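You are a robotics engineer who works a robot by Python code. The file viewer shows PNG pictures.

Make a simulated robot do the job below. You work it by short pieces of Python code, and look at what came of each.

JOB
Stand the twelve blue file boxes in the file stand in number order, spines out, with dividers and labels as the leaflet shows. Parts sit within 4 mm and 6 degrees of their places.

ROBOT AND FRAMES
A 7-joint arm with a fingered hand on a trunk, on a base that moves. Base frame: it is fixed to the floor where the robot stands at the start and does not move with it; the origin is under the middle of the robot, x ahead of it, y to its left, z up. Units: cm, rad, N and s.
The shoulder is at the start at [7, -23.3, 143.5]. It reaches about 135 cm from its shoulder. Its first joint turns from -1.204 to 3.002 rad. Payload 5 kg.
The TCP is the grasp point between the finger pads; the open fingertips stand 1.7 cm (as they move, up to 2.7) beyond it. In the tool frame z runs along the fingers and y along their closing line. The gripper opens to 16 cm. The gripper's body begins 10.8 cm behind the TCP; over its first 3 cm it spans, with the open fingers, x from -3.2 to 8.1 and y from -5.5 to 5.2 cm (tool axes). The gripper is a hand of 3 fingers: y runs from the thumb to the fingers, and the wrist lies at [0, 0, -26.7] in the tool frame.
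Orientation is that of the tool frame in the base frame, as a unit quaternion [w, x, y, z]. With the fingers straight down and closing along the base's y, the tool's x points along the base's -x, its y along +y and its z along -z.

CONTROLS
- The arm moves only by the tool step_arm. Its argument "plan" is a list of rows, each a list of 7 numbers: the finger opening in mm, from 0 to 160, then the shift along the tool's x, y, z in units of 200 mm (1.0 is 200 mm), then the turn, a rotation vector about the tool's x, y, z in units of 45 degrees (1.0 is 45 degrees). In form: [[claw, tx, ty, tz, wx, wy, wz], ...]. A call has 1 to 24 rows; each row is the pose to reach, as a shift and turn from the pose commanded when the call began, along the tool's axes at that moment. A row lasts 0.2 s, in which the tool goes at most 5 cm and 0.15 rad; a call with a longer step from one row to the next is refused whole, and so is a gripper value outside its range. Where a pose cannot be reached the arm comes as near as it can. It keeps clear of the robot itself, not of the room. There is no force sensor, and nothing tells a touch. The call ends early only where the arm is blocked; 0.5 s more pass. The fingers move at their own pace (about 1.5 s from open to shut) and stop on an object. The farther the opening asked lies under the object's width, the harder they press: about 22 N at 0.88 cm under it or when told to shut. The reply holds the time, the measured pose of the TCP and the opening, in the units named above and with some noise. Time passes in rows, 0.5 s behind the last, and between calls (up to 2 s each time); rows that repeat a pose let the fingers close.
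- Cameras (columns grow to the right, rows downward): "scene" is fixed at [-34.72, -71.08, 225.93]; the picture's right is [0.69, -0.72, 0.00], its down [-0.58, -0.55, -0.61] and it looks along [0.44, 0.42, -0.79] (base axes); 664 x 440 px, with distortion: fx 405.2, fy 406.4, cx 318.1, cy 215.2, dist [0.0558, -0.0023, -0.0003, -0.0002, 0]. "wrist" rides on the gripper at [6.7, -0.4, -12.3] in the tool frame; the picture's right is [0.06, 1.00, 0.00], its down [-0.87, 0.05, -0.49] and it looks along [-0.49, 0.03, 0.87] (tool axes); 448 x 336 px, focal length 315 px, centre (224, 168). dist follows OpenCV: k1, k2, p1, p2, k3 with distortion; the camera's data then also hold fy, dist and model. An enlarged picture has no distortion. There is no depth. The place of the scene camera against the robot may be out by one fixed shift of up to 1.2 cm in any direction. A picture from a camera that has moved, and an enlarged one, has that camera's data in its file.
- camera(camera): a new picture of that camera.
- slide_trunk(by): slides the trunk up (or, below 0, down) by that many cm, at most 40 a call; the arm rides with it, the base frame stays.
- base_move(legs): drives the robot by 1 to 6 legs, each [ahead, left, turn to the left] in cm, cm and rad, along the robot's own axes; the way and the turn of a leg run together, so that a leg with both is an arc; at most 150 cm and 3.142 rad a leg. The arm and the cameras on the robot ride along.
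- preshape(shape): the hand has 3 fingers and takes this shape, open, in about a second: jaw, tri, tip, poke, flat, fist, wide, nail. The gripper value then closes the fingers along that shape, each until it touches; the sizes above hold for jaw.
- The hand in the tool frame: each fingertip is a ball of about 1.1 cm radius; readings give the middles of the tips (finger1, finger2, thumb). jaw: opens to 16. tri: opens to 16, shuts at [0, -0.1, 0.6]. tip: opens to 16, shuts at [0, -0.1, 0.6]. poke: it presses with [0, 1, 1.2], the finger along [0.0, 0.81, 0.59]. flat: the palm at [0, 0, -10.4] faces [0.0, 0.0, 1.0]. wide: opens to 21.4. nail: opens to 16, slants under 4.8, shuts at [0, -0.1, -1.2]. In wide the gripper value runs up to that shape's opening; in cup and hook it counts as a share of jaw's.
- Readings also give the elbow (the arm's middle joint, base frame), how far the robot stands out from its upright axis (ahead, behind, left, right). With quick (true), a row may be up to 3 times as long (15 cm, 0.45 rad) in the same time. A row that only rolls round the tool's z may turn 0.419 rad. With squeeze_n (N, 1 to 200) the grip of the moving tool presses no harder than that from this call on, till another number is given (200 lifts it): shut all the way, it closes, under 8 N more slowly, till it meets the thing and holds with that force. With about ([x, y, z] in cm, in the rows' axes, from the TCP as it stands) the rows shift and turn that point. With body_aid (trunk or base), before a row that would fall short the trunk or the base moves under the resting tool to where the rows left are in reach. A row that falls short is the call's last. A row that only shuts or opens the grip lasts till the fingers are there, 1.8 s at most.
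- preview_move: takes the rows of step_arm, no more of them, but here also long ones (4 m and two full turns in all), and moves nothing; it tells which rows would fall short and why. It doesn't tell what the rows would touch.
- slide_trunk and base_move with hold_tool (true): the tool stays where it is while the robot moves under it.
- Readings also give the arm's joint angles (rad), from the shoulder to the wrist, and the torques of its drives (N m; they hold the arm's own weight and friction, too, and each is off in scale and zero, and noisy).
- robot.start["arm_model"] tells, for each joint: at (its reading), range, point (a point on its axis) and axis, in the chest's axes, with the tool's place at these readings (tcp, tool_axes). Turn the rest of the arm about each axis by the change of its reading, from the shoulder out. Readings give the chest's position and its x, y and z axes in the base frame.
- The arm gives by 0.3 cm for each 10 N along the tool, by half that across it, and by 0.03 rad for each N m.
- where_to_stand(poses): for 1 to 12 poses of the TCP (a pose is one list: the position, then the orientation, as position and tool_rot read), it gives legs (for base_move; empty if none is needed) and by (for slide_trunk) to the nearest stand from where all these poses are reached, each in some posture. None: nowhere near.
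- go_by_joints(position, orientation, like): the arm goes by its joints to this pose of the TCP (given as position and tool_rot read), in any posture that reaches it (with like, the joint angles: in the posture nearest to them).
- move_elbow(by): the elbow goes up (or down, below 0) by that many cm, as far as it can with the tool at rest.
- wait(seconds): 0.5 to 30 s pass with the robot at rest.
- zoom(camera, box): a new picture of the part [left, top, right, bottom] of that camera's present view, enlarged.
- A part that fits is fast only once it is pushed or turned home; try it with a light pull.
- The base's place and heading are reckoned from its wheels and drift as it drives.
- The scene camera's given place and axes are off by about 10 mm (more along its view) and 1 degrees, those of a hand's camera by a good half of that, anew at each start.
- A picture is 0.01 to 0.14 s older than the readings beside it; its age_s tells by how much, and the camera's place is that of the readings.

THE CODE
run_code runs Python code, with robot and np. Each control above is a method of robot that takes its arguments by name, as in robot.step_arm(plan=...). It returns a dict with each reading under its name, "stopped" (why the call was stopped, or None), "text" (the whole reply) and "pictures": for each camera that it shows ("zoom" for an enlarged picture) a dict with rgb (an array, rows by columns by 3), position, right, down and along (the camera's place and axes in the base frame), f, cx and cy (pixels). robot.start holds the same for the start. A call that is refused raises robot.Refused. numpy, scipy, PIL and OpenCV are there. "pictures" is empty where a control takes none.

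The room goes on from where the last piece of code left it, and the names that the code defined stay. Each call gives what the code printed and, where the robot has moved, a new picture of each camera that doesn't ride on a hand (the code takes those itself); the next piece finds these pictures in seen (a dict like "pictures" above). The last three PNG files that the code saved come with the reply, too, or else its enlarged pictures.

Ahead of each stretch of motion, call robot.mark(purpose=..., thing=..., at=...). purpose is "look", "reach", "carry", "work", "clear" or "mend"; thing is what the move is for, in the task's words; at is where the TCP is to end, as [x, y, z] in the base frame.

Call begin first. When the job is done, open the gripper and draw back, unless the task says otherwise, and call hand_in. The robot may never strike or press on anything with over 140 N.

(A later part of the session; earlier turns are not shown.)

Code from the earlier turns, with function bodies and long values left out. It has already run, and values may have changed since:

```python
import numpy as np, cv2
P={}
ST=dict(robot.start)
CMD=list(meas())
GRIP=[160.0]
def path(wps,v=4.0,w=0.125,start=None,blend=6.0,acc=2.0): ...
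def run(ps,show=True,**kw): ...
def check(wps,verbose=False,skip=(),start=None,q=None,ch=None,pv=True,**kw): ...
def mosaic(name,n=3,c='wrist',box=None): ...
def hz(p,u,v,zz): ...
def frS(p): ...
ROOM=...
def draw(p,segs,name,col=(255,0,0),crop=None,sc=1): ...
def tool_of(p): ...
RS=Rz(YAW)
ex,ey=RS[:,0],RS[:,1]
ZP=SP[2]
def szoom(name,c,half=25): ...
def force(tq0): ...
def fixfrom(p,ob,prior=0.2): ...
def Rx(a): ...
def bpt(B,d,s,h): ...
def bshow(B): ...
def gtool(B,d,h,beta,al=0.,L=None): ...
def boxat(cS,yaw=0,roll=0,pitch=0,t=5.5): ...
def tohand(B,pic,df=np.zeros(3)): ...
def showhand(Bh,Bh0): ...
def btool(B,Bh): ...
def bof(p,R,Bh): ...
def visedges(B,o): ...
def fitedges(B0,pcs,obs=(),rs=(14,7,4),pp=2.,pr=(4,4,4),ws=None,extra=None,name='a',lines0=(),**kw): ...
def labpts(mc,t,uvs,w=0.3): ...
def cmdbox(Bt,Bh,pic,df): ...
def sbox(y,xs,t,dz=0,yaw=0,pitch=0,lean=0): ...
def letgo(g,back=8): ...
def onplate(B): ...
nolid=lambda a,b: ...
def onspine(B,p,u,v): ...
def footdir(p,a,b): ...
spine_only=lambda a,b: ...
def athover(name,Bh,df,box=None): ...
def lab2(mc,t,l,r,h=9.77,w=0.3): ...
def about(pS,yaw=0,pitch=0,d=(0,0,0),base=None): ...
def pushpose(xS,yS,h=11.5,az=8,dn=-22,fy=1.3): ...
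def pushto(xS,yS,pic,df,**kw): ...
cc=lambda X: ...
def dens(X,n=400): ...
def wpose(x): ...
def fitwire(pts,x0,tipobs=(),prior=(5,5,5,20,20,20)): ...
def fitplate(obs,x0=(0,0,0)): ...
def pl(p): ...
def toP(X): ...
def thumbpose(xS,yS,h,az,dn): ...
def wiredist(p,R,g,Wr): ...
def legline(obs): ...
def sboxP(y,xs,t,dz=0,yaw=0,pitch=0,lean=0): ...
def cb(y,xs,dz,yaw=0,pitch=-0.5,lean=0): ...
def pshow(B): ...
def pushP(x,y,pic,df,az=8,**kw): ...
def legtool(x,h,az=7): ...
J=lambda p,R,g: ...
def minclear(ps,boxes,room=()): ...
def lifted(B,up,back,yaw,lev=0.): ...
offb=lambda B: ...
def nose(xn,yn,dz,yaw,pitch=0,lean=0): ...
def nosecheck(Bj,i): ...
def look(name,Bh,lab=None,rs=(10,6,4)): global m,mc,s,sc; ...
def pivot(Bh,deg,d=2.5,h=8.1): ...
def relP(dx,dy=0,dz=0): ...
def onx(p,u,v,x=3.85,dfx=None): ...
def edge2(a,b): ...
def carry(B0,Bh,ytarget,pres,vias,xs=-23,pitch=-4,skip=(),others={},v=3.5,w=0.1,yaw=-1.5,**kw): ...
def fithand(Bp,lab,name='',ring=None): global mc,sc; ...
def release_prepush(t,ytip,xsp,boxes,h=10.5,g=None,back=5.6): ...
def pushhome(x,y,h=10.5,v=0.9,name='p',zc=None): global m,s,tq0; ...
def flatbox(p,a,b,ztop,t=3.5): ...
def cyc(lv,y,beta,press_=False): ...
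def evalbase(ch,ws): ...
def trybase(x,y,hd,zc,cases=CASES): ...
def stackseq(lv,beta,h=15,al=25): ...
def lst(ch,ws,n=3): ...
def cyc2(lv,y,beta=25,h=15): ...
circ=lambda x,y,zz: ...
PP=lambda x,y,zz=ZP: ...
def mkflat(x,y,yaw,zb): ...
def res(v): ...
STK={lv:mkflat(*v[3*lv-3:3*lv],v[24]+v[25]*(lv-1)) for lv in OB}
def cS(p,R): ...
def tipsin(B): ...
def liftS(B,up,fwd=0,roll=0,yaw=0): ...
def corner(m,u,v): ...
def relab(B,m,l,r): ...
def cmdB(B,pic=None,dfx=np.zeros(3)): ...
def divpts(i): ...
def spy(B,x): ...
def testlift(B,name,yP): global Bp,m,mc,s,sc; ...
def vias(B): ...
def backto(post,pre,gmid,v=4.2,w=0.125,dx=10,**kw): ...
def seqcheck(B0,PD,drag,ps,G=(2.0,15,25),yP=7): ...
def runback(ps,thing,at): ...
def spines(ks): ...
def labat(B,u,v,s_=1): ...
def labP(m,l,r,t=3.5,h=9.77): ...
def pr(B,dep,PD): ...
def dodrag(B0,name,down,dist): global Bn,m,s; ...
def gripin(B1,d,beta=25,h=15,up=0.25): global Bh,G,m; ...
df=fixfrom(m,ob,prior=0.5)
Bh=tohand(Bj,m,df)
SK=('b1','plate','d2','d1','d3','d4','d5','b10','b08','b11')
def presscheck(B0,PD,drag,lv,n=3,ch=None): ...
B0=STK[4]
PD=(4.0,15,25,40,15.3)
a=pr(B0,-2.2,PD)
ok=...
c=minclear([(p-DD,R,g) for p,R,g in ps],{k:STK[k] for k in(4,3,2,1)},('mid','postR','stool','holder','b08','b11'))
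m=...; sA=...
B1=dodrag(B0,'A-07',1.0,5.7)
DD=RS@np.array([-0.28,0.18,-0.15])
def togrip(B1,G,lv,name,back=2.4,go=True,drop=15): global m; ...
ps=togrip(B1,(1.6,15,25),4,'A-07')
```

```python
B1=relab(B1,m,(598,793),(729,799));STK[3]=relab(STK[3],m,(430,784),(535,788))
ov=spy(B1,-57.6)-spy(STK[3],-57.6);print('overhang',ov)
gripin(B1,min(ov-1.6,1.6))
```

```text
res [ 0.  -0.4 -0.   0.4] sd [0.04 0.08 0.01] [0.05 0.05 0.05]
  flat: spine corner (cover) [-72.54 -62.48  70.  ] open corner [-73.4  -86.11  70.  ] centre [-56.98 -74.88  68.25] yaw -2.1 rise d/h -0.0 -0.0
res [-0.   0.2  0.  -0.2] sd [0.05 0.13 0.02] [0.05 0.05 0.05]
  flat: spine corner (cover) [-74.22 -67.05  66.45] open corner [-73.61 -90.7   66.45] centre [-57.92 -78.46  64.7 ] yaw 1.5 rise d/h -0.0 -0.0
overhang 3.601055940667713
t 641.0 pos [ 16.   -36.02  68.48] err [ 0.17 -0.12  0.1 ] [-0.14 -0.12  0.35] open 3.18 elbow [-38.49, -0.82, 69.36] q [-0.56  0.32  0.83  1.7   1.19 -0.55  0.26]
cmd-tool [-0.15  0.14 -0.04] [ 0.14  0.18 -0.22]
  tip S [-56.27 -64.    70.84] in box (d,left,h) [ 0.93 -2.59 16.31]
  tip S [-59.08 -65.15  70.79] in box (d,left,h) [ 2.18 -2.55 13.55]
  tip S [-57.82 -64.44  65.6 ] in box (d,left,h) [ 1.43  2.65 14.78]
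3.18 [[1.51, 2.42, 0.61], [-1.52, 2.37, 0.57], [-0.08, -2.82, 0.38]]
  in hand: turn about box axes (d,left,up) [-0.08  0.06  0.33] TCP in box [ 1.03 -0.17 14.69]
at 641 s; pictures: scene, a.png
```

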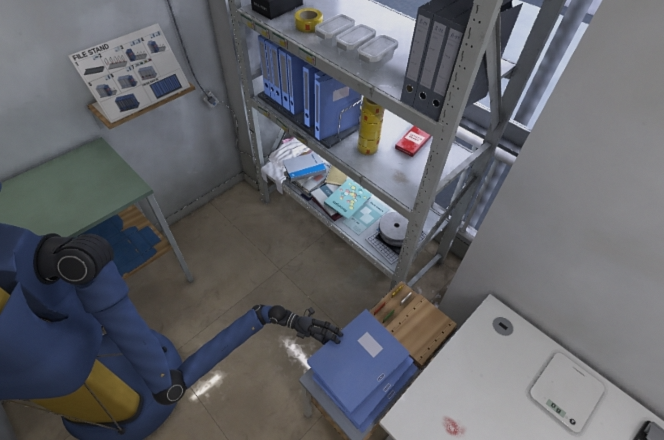

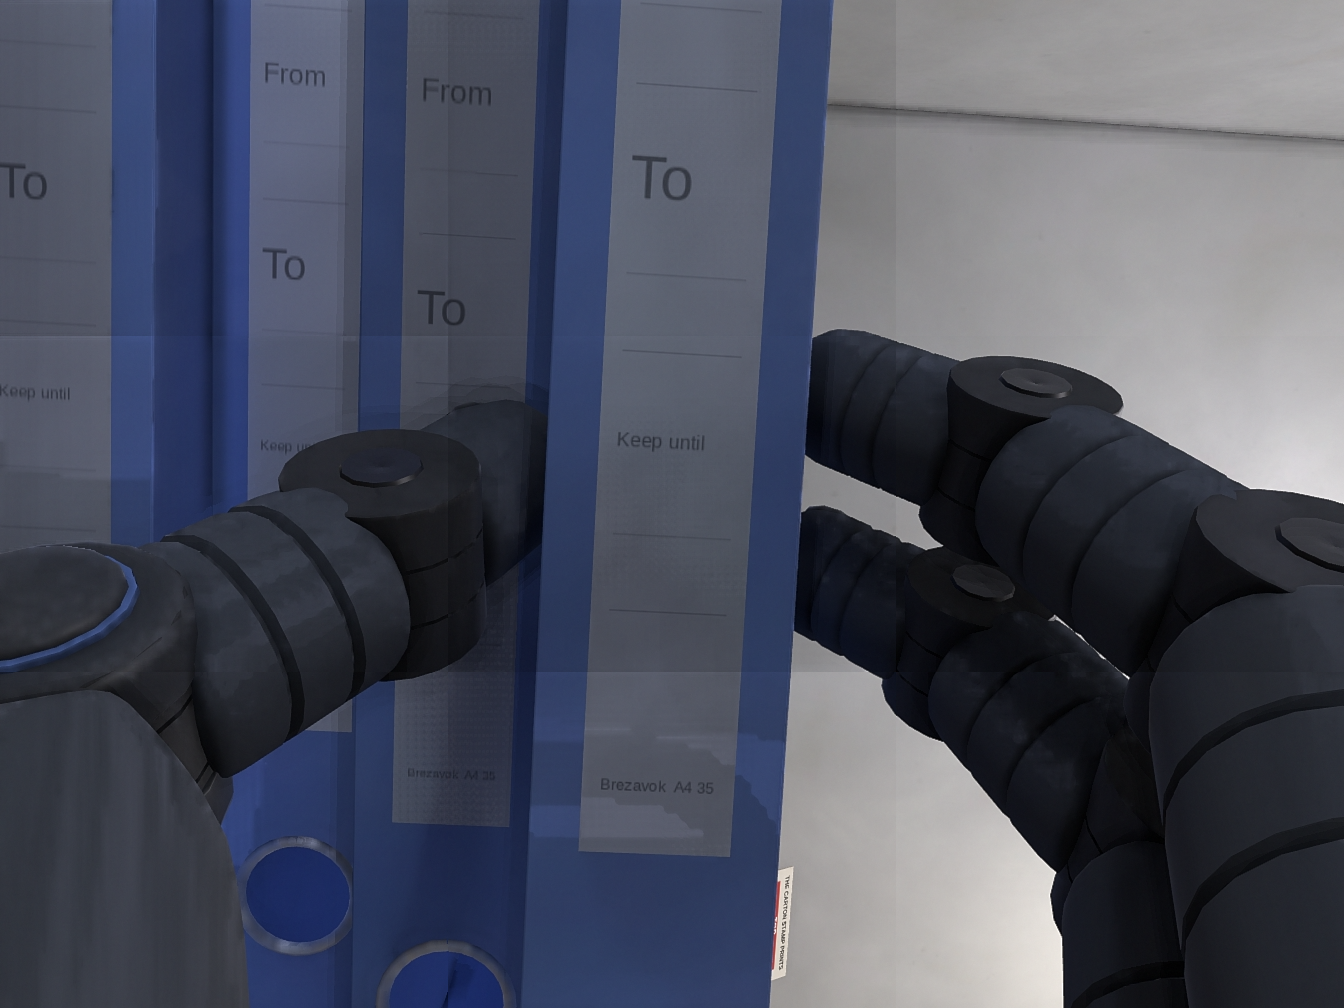

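```python
ROOM['stack']=([-74.5,-94,0],[-40.4,-66.5,66.6])
ps,ok=carry(B1,Bh,22.6,[liftS(B1,3.2,1,-4),liftS(B1,8,6,-4)],[boxat([-38,-36,91],-36,50,t=3.5)],xs=-23.5,pitch=-6.6,yaw=0,v=3.6,w=0.1,qgoal=np.array([0.35,0.4,0.15,1.8,0.6,-0.15,1.45]),wg=0.3)
robot.mark(purpose='carry',thing='file box A-07',at=list(map(float,btool(sboxP(23,-0.5,3.5),Bh)[0])))
if ok:
    run(ps);print(ST['fingertips']);Bh=pivot(Bh,6.7,1.5,15);m,s,Bp=athover('h07',Bh,df)
```

```text
cost 2.5 margin 0.13 self 11.2 clr 2.2 err 0.0 qend [ 0.37  0.45  0.03  1.77  0.74 -0.17  1.5 ]
  via [-41.  -7. 101.] az -16 dn -26 y_z 0.50
rows 32 min self 11.2 margin 0.15 err 0.000 clr 14 stool 14 qend [ 0.37  0.45  0.03  1.77  0.74 -0.17  1.5 ]
every row is in reach
[(2.4, 'b08', 29), (3.1, 'upper', 29), (3.9, 'b1', 29), (4.3, 'b11', 26), (4.3, 'plate', 27)]
t 649.2 pos [ 57.72  47.81 109.36] err [ 0.07 -0.16  0.08] [-0.04  0.19  0.35] open 3.13 elbow [-2.4, 30.94, 67.6] q [ 0.37  0.35  0.14  1.81  0.61 -0.14  1.42]
[[1.54, 2.38, 0.59], [-1.59, 2.31, 0.54], [-0.08, -2.82, 0.38]]
  upright: spine foot [-24.9   22.89  94.86] back foot [-1.26 22.36 94.75] yaw -1.28 nose-down 0.26 lean-left -0.08
at 649 s; pictures: scene, h07.png, zA.png
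```

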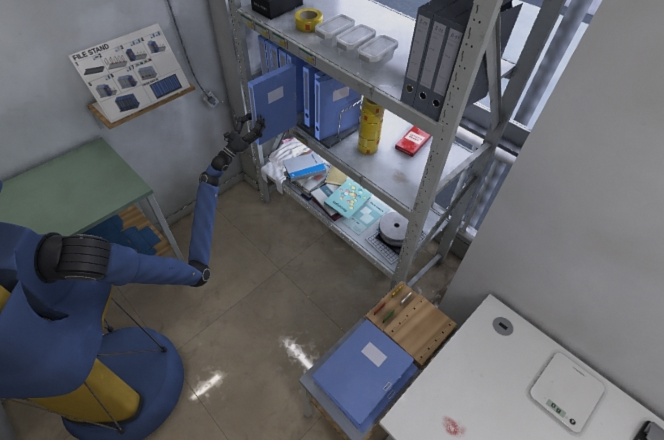

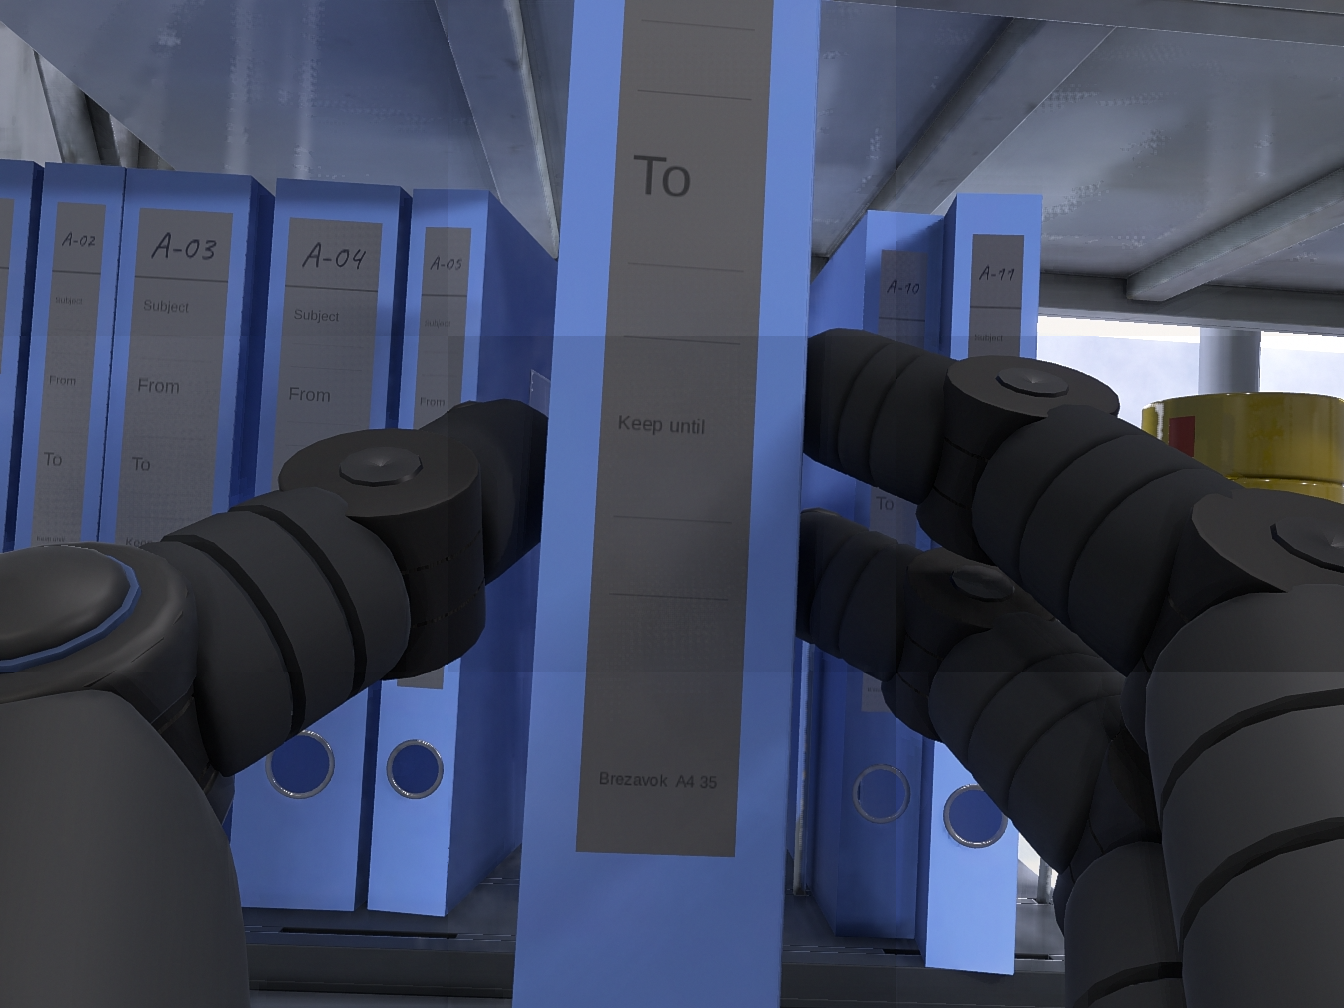

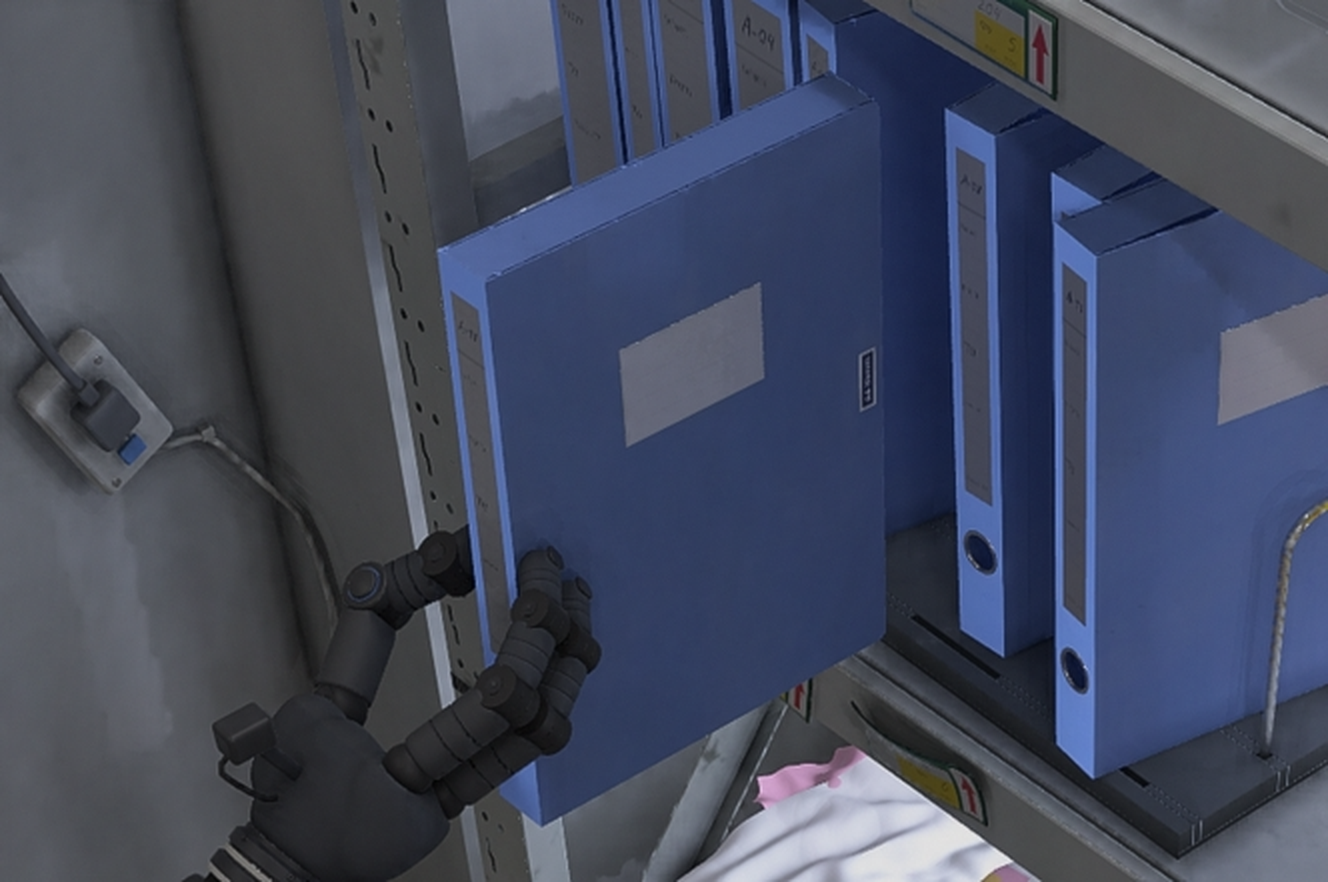

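```python
pb=P['b'];print('08 left far edge',onx(pb,1022,130,26.5),onx(pb,1003,330,26.5),'d3 top front',onx(pb,1050,345,7.9),'back',onx(pb,950,350,22.9),'foot',onx(pb,959,876,7.9))
ob=[(PP(7.9,13.5),799,893),(PP(1.5,32.52+3.57),283,930),(PP(1.5,32.52-3.57),457,936),(PP(1.5,7.5+3.57),885,951),(PP(1.5,7.5-3.57),1050,957),(PP(7.9,1.5),1044,902)]
df=fixfrom(m,ob,prior=0.5);Bp=bof(tool_of(m)[0]+df,tool_of(m)[1],Bh)
Bj=fithand(Bp,(corner(m,576,851),corner(m,734,857)),'');Bh2=tohand(Bj,m,df);showhand(Bh2,Bh)
for f in ST['fingertips']:print(Bh2[1].T@(f-Bh2[0]))
for n,u,v,x in(('05',368,909,3.8),('',445,916,3.6),('04',353,910,3.8),('10',835,936,3.3),('',914,939,3.3),('11',925,966,0.5),('',1013,974,0.2)):print(n,onx(m,u,v,x))
print('08 feet',toP(hz(s,960,627,ZP)),toP(hz(s,1004,657,ZP)),'05 cover foot',toP(hz(s,953,513,ZP)))
```

```text
08 left far edge [ 21.99 116.66] [ 21.86 108.12] d3 top front [ 24.88 106.57] back [ 24.71 106.94] foot [25.65 91.89]
fix [-0.26 -0.27  0.14] [ 1.5 -1.  -0.5  0.1  0.4  0.3 -0.4  0.6  1.   0.5 -1.9 -0.8]
edges 18 within 2px 18 pts [-0.6 -0.1  0.   0.1] sd [0.3  0.04 0.05] [0.18 1.16 1.71]
  upright: spine foot [-25.48  22.93  94.96] back foot [-1.84 22.57 94.3 ] yaw -0.88 nose-down 1.59 lean-left 0.04
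edges 84 within 2px 81 pts [] sd [0.13 0.18 0.16] [0.22 0.22 0.23]
  upright: spine foot [-25.57  22.85  94.93] back foot [-1.93 22.58 94.21] yaw -0.66 nose-down 1.75 lean-left -0.81
edges 100 within 2px 87 pts [-0.3 -0.2  0.   0.6] sd [0.06 0.04 0.03] [0.21 0.21 0.2 ]
  upright: spine foot [-25.55  23.01  94.94] back foot [-1.92 22.62 94.03] yaw -0.95 nose-down 2.19 lean-left -0.43
  plate frame: spine foot [-26.1   22.13  94.94] back foot [-2.47 22.39 94.03] yaw 0.62 nose-down 2.19 lean-left -0.43
  in hand: turn about box axes (d,left,up) [0.34 1.93 0.33] TCP in box [ 1.12 -0.19 14.69]
[ 0.73 -2.56 16.31]
[ 2.43 -2.52 13.68]
[ 1.52  2.62 14.83]
05 [33.25 92.04]
 [29.87 91.94]
04 [33.89 91.97]
10 [12.78 91.81]
 [ 9.27 91.81]
11 [ 9.65 91.88]
 [ 6.09 91.81]
08 feet [ 2.82 20.6  91.97] [ 2.93 17.03 91.97] 05 cover foot [ 9.18 28.54 91.97]
at 649 s; pictures: none, as the robot has not moved
```

```python
Bh=Bh2
wps=[nose(1.2,23.05,1.4,0.3,0)+(0,),nose(4.2,23.0,1.2,0.3,0)+(0,),nose(6.2,22.35,1.1,-0.8,0)+(0,)]
ps,qe,ok=check(wps,v=1.4,w=0.05,blend=0.6,skip=SK)
if ok:
    tq0=np.array(ST['joint torques']);run(ps);Bj=look('a',Bh)
```

```text
rows 9 min self 11.1 margin 0.74 err 0.000 clr 20 green 11 qend [0.47 0.38 0.15 1.54 0.58 0.02 1.51]
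every row is in reach
t 651.3 pos [ 65.77  47.63 107.59] err [ 0.02 -0.04  0.12] [ 0.06 -0.11  0.3 ] open 3.17 elbow [2.17, 32.69, 70.37] q [0.47 0.37 0.15 1.57 0.58 0.01 1.5 ]
  upright: spine foot [-16.81  23.5   93.07] back foot [ 6.82 22.53 93.13] yaw -2.36 nose-down -0.14 lean-left -0.03
edges 115 within 2px 95 pts [] sd [0.08 0.04 0.08] [0.15 0.22 0.22]
  upright: spine foot [-16.82  23.52  92.82] back foot [ 6.81 22.55 92.77] yaw -2.34 nose-down 0.14 lean-left 0.06
  plate frame: spine foot [-17.39  22.88  92.82] back foot [ 6.26 22.57 92.77] yaw -0.77 nose-down 0.14 lean-left 0.06
  right nose corner [array([ 6.24, 20.82, 92.77]), array([  6.27,  20.83, 107.77])] left [array([ 6.29, 24.31, 92.77]), array([  6.36,  24.35, 124.77])]
  in hand: turn about box axes (d,left,up) [-0.09  0.28  0.02] TCP in box [ 1.06 -0.23 14.94]
at 651 s; pictures: scene, a.png, zA.png
```

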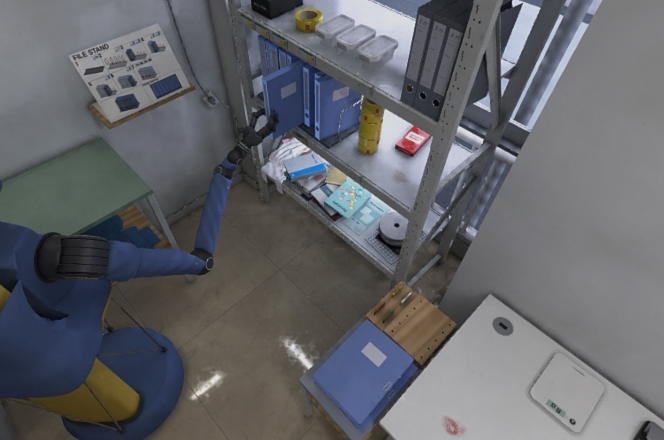

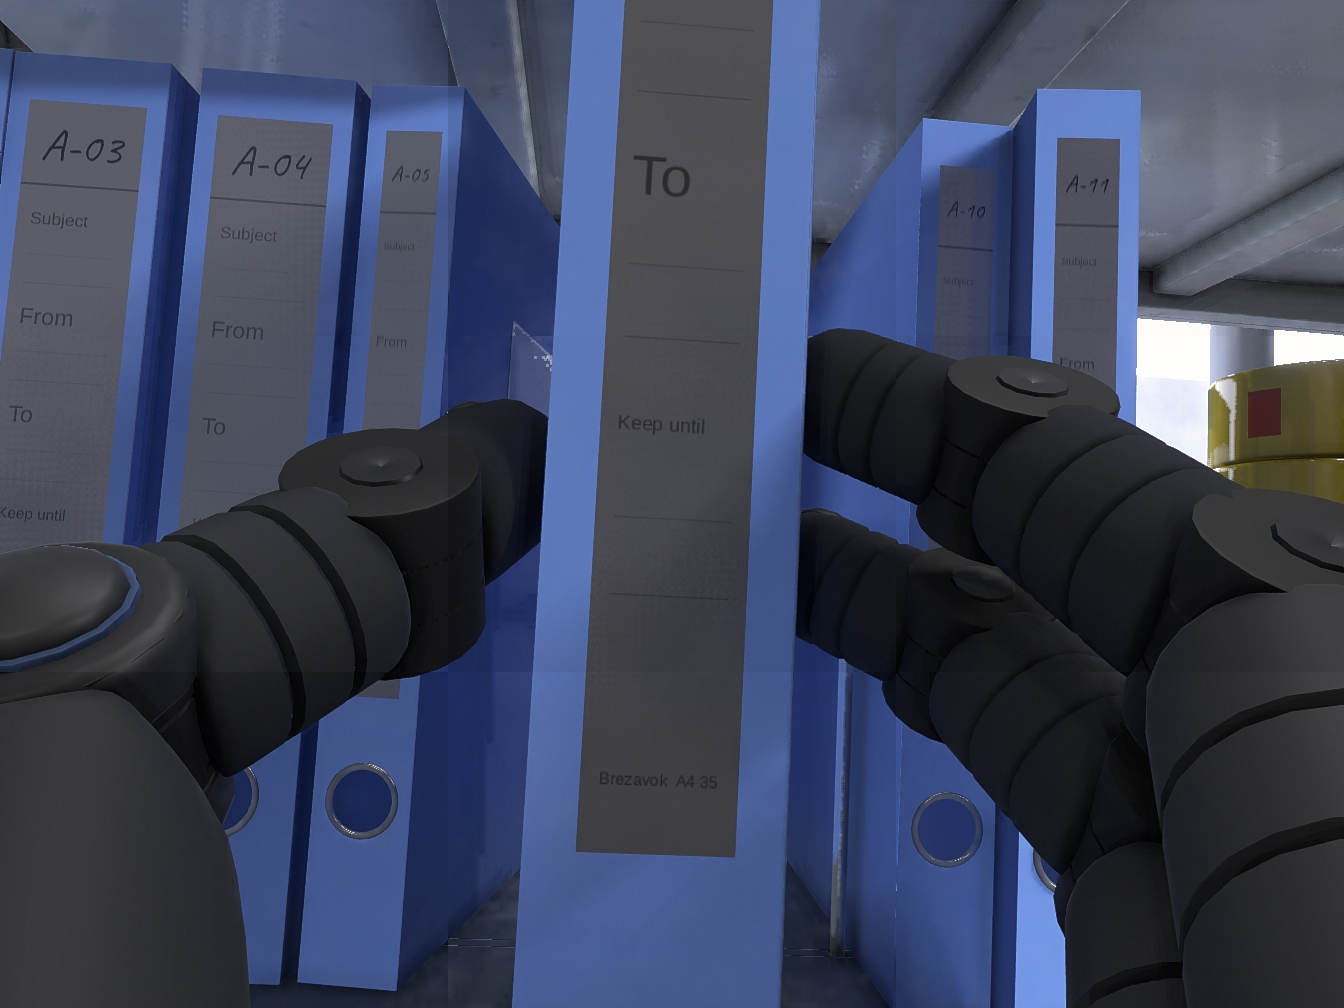

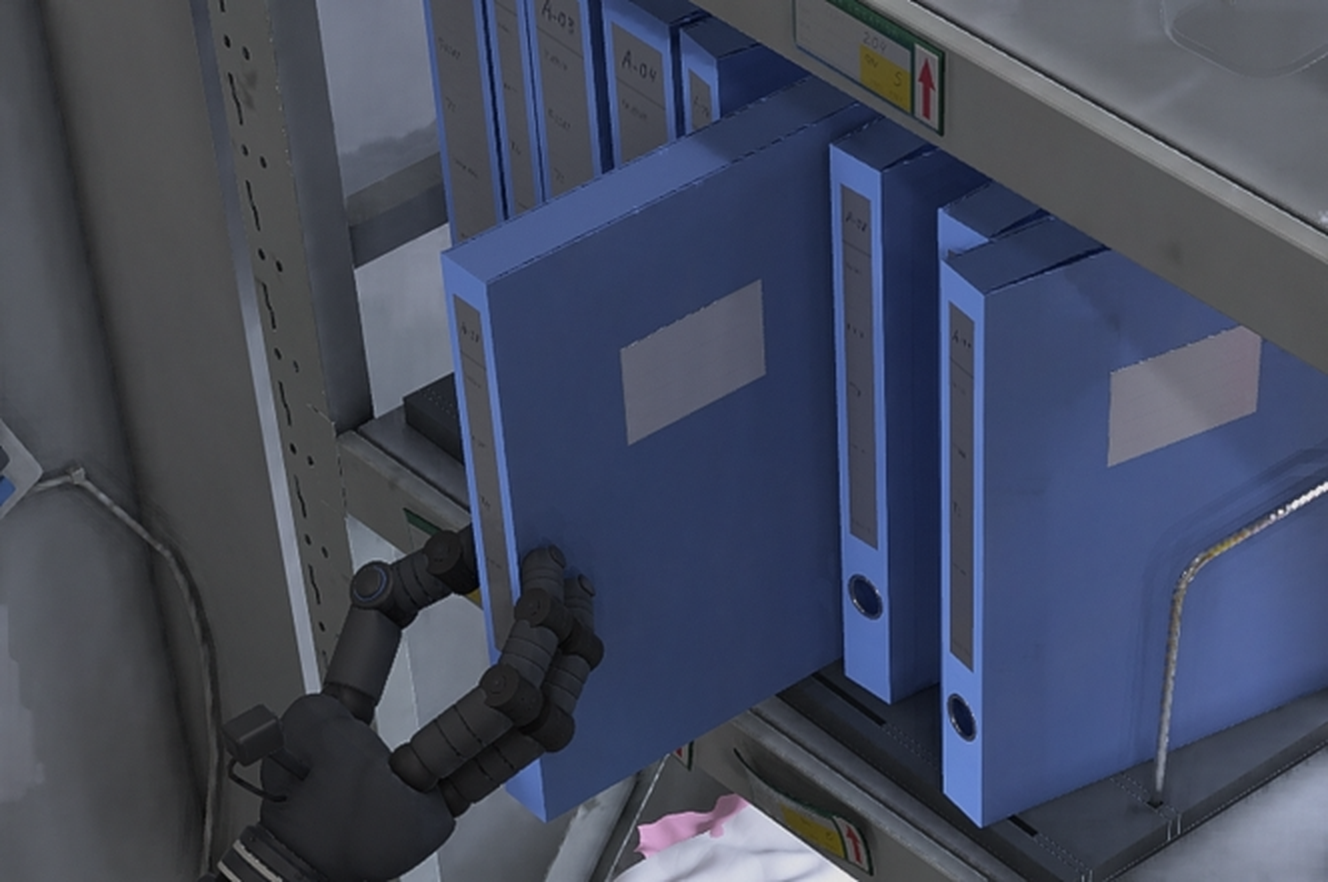

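```python
tq0=np.array(ST['joint torques'])
run(path([relP(0.5,-0.3),relP(3.2,-0.3)],v=0.8,blend=0.3));print(force(tq0));Bj=look('a',Bh)
```

```text
t 653.2 pos [ 68.98  46.75 107.61] err [ 0.08 -0.26  0.14] [-0.19  0.07  0.04] open 3.17 elbow [3.78, 32.67, 71.81] q [0.51 0.4  0.15 1.49 0.57 0.04 1.52]
[-2.21 -0.61  1.04]
  upright: spine foot [-13.82  23.04  92.91] back foot [ 9.8  21.95 92.94] yaw -2.63 nose-down -0.08 lean-left 0.20
edges 101 within 2px 70 pts [] sd [0.1  0.05 0.09] [0.16 0.26 0.26]
  upright: spine foot [-13.65  23.15  92.87] back foot [ 9.95 21.67 92.9 ] yaw -3.58 nose-down -0.08 lean-left -0.09
  plate frame: spine foot [-14.22  22.6   92.87] back foot [ 9.42 21.77 92.9 ] yaw -2.01 nose-down -0.08 lean-left -0.09
  right nose corner [array([ 9.36, 20.02, 92.9 ]), array([  9.34,  20.  , 107.9 ])] left [array([ 9.48, 23.52, 92.91]), array([  9.44,  23.47, 124.91])]
  in hand: turn about box axes (d,left,up) [ 0.29  0.01 -0.95] TCP in box [ 0.97 -0.23 14.73]
at 653 s; pictures: scene, a.png, zA.png
```

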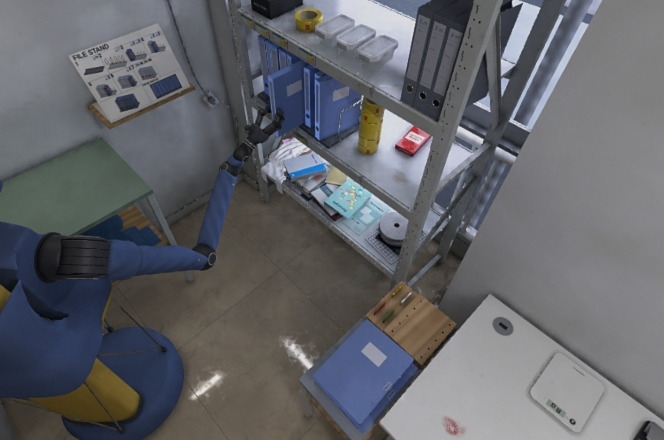

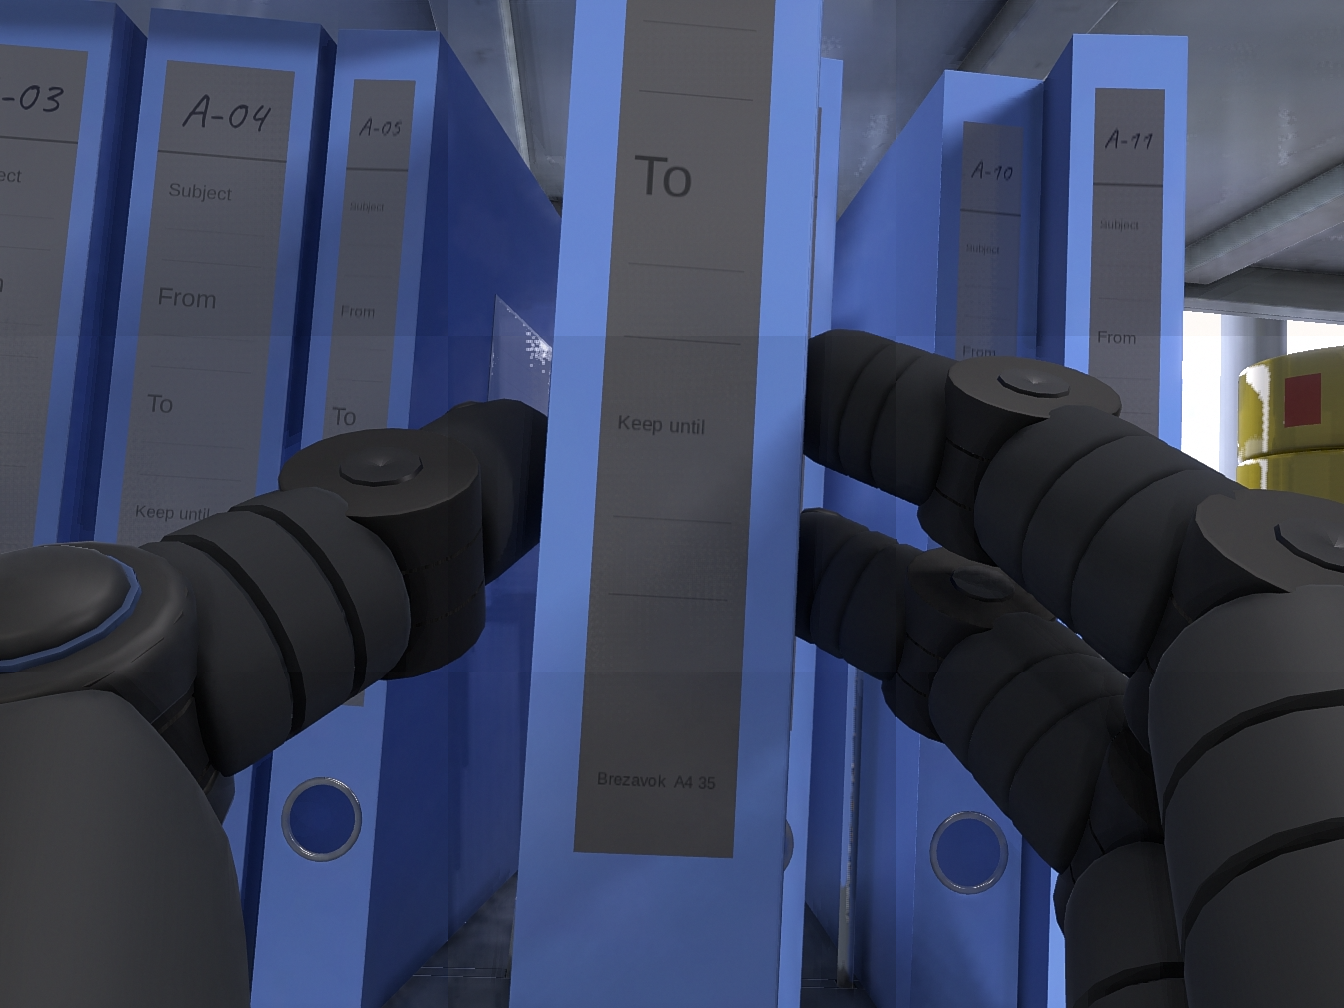

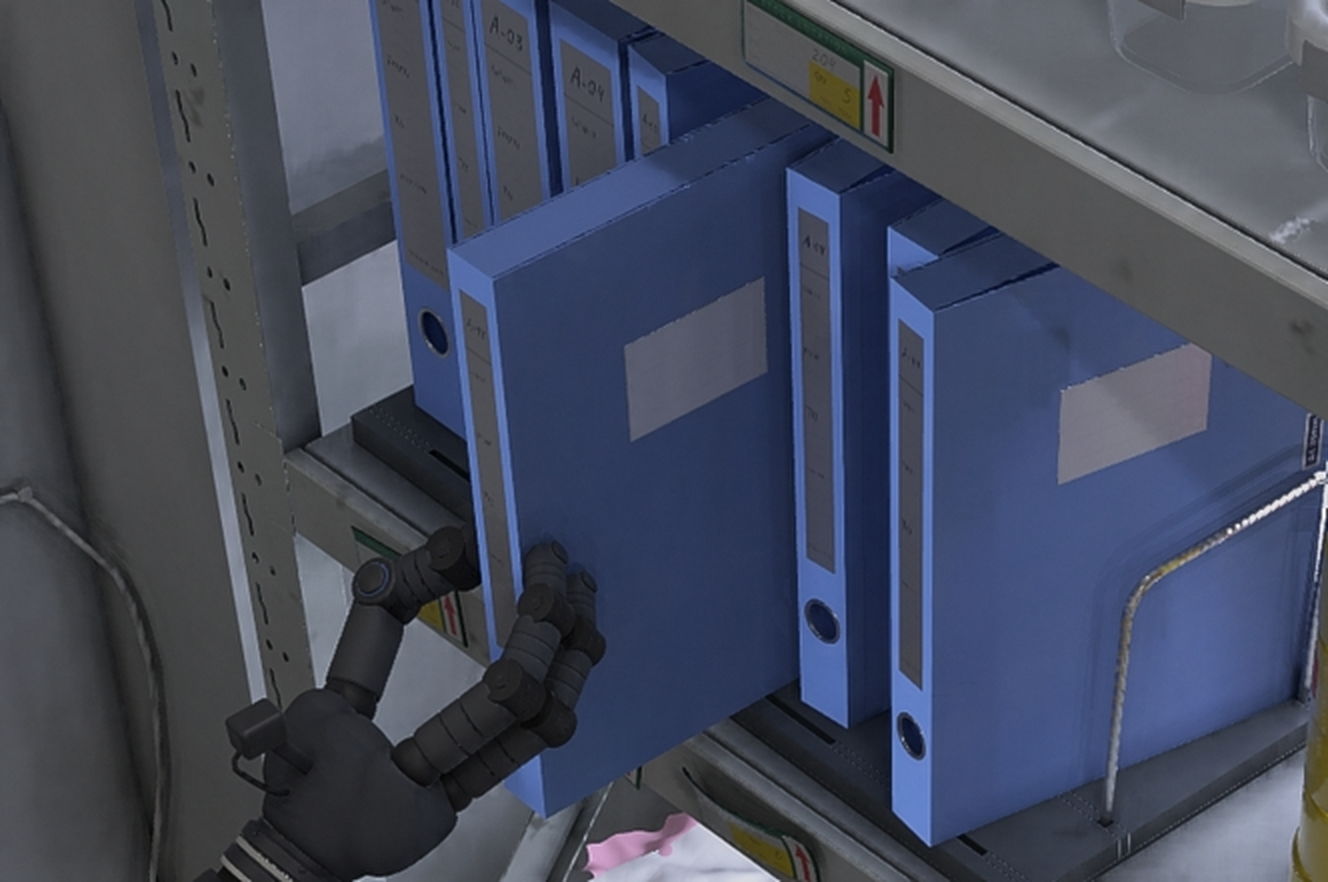

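```python
print('08 feet',toP(hz(s,802,697,ZP)),toP(hz(s,848,728,ZP)))
wps=[nose(14,22.75,0.8,-0.8,0)+(0,),nose(20,23.1,0.55,-0.3,0)+(0,),nose(22.5,23.2,0.4,0,0)+(0,)]
ps,qe,ok=check(wps,v=1.5,w=0.05,blend=1.5,skip=SK)
off=df+tool_of(m)[0]-CMD[0];BX={'05':sboxP(31.5,3.7,3.5,yaw=-5),'08':sboxP(18.7,2.9,3.5),'11':sboxP(7.9,0.35,3.5,yaw=-5)};minclear([(p+off,R,31.) for p,R,g in ps],BX,('mid','plate'))
if ok:
    tq0=np.array(ST['joint torques']);run(ps);print(force(tq0));Bj=look('a',Bh)
```

```text
08 feet [ 2.84 19.94 91.97] [ 2.98 16.32 91.97]
rows 11 min self 12.5 margin 0.80 err 0.000 clr 8 mid 14 qend [0.75 0.45 0.15 1.04 0.47 0.24 1.65]
every row is in reach
{'05': (3.9, 10, 17), '08': (0.5, 10, 8), '11': (7.1, 10, 12), 'mid': (6.4, 10, 32), 'plate': (7.5, 10, 32)}
t 656.1 pos [ 82.06  45.97 106.86] err [-0.08 -0.23 -0.07] [-0.12 -0.01 -0.01] open 3.17 elbow [11.56, 36.12, 80.08] q [0.73 0.44 0.15 1.07 0.47 0.22 1.63]
[8.25 1.18 5.76]
  upright: spine foot [-0.57 23.5  92.34] back foot [23.07 22.82 92.36] yaw -1.65 nose-down -0.05 lean-left -0.09
edges 60 within 2px 49 pts [] sd [0.1  0.05 0.09] [0.16 0.27 0.38]
  upright: spine foot [-0.7  23.53 92.09] back foot [22.9  21.87 91.85] yaw -4.02 nose-down 0.59 lean-left 0.01
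  plate frame: spine foot [-1.27 23.33 92.09] back foot [22.36 22.33 91.85] yaw -2.45 nose-down 0.59 lean-left 0.01
  right nose corner [array([22.28, 20.58, 91.85]), array([ 22.44,  20.57, 106.85])] left [array([22.43, 24.07, 91.85]), array([ 22.76,  24.07, 123.84])]
  in hand: turn about box axes (d,left,up) [-0.09  0.65 -2.36] TCP in box [ 1.09 -0.19 14.95]
at 656 s; pictures: scene, a.png, zA.png
```

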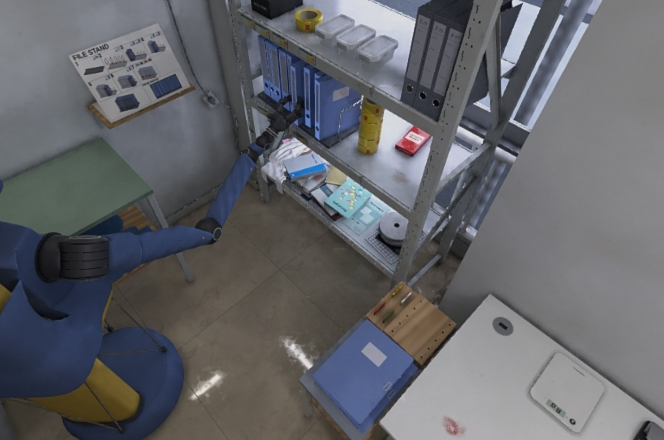

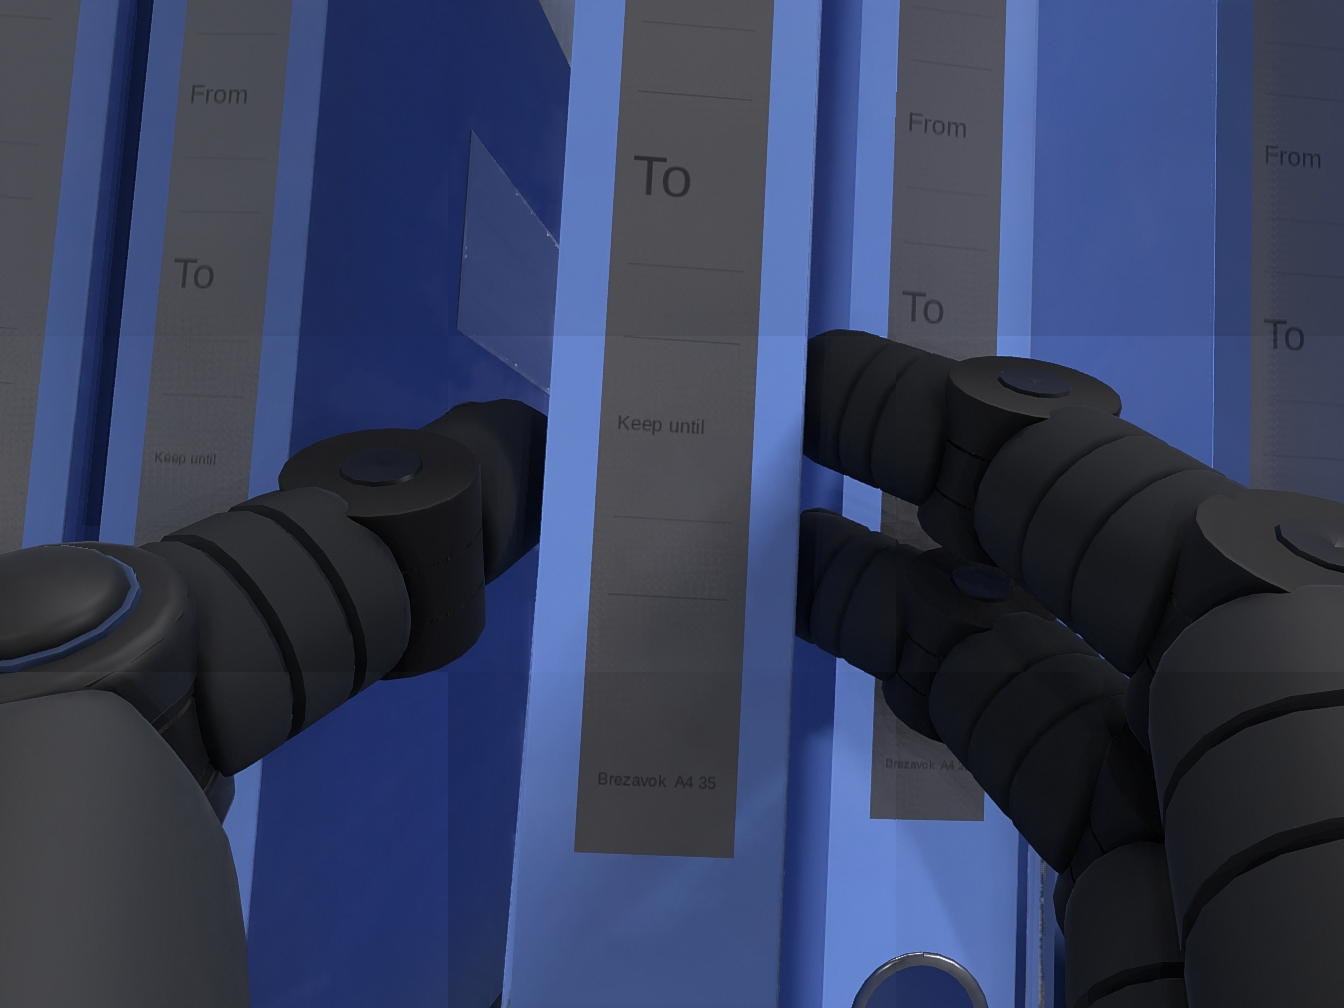

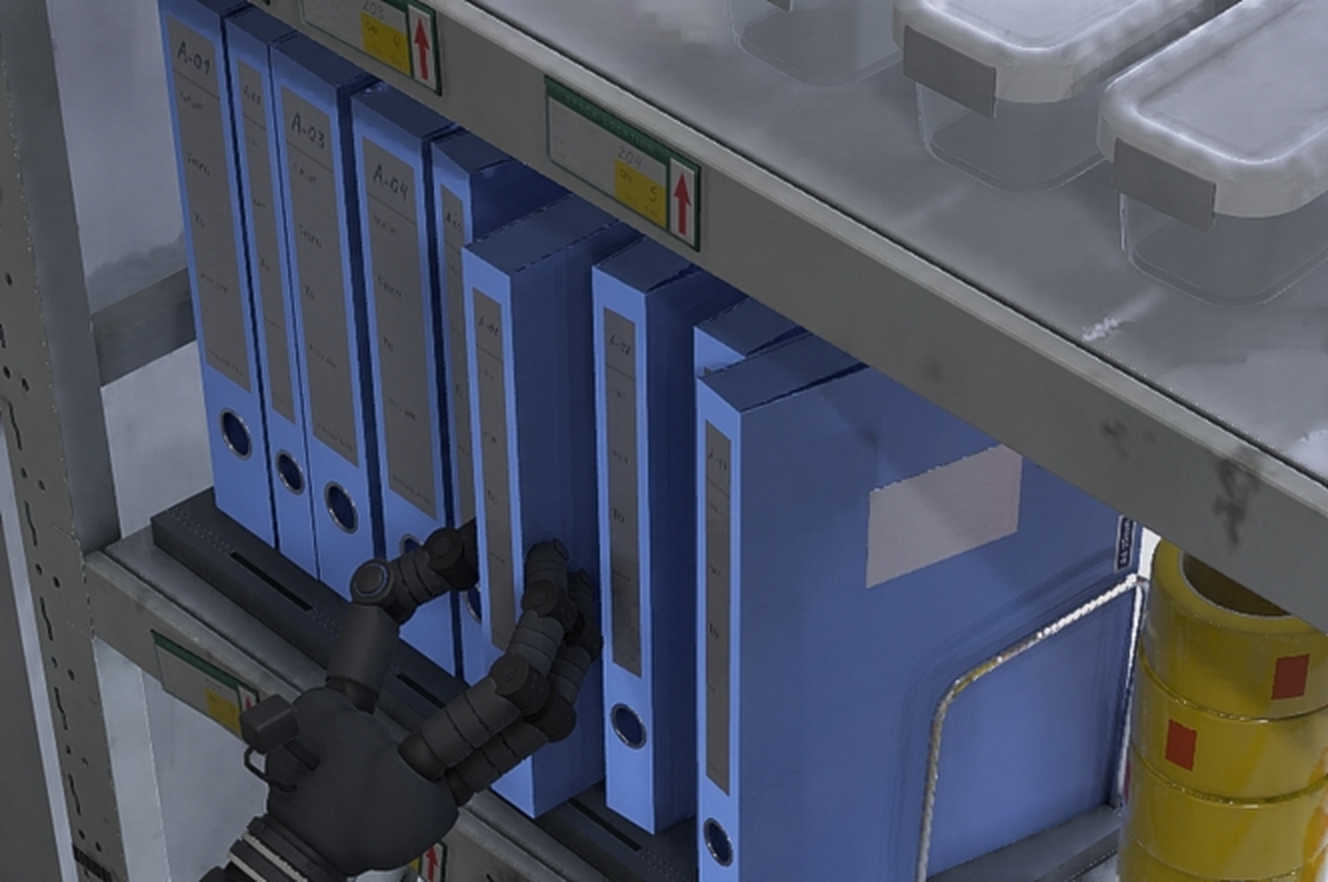

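```python
print('07',labP(m,(575,851),(733,857)),'08',labP(m,(870,818),(983,821)))
run(path([relP(0,0,-0.35)],v=0.7),show=False);m=mosaic('a')
BX={'05':sboxP(31.5,3.7,3.5,yaw=-5),'08':sboxP(18.1,2.9,3.5),'11':sboxP(7.9,0.35,3.5,yaw=-5),'07':sboxP(23.3,-1.2,3.5)}
ps,ok=release_prepush(3.5,23.3,-1.2,BX,h=10.5,g=48);print(ok)
if ok:
    robot.mark(purpose='reach',thing='file box A-07',at=list(map(float,ps[-1][0])))
    run(ps);m=mosaic('b');s=szoom('zA',frS([10,22,ZP+12]),45);pT,RT_=tool_of(m)
    for f in ST['fingertips']:print(toP(pT+df+RT_@f))
```

```text
07 (array([-1.09, 23.31,  0.35]), array([ 0.4, -0.2, -0.4,  0.4,  2.3])) 08 (array([ 3.42, 18.08, -0.13]), array([-0.1, -1.5,  0.2,  1.4, -0.8]))
rows 10 min self 13.5 margin 0.82 err 0.000 clr 13 b08 14 qend [ 0.57  0.45  0.19  1.35  0.35 -0.11  1.69]
every row is in reach
{'05': (4.2, 0, 16), '08': (1.8, 0, 8), '11': (7.3, 0, 10), '07': (0.5, 0, 16), 'mid': (7.2, 0, 32), 'plate': (8.5, 0, 32)}
True
t 660.2 pos [ 77.03  48.01 103.73] err [ 0.01 -0.21  0.24] [-0.09  0.2   0.21] open 0.91 elbow [6.76, 31.57, 74.65] q [ 0.56  0.45  0.18  1.38  0.35 -0.13  1.68]
[ -5.1   22.96 105.37]
[ -3.95  23.16 102.65]
[ -4.99  26.09 103.98]
at 660 s; pictures: scene, a.png, b.png, zA.png
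```

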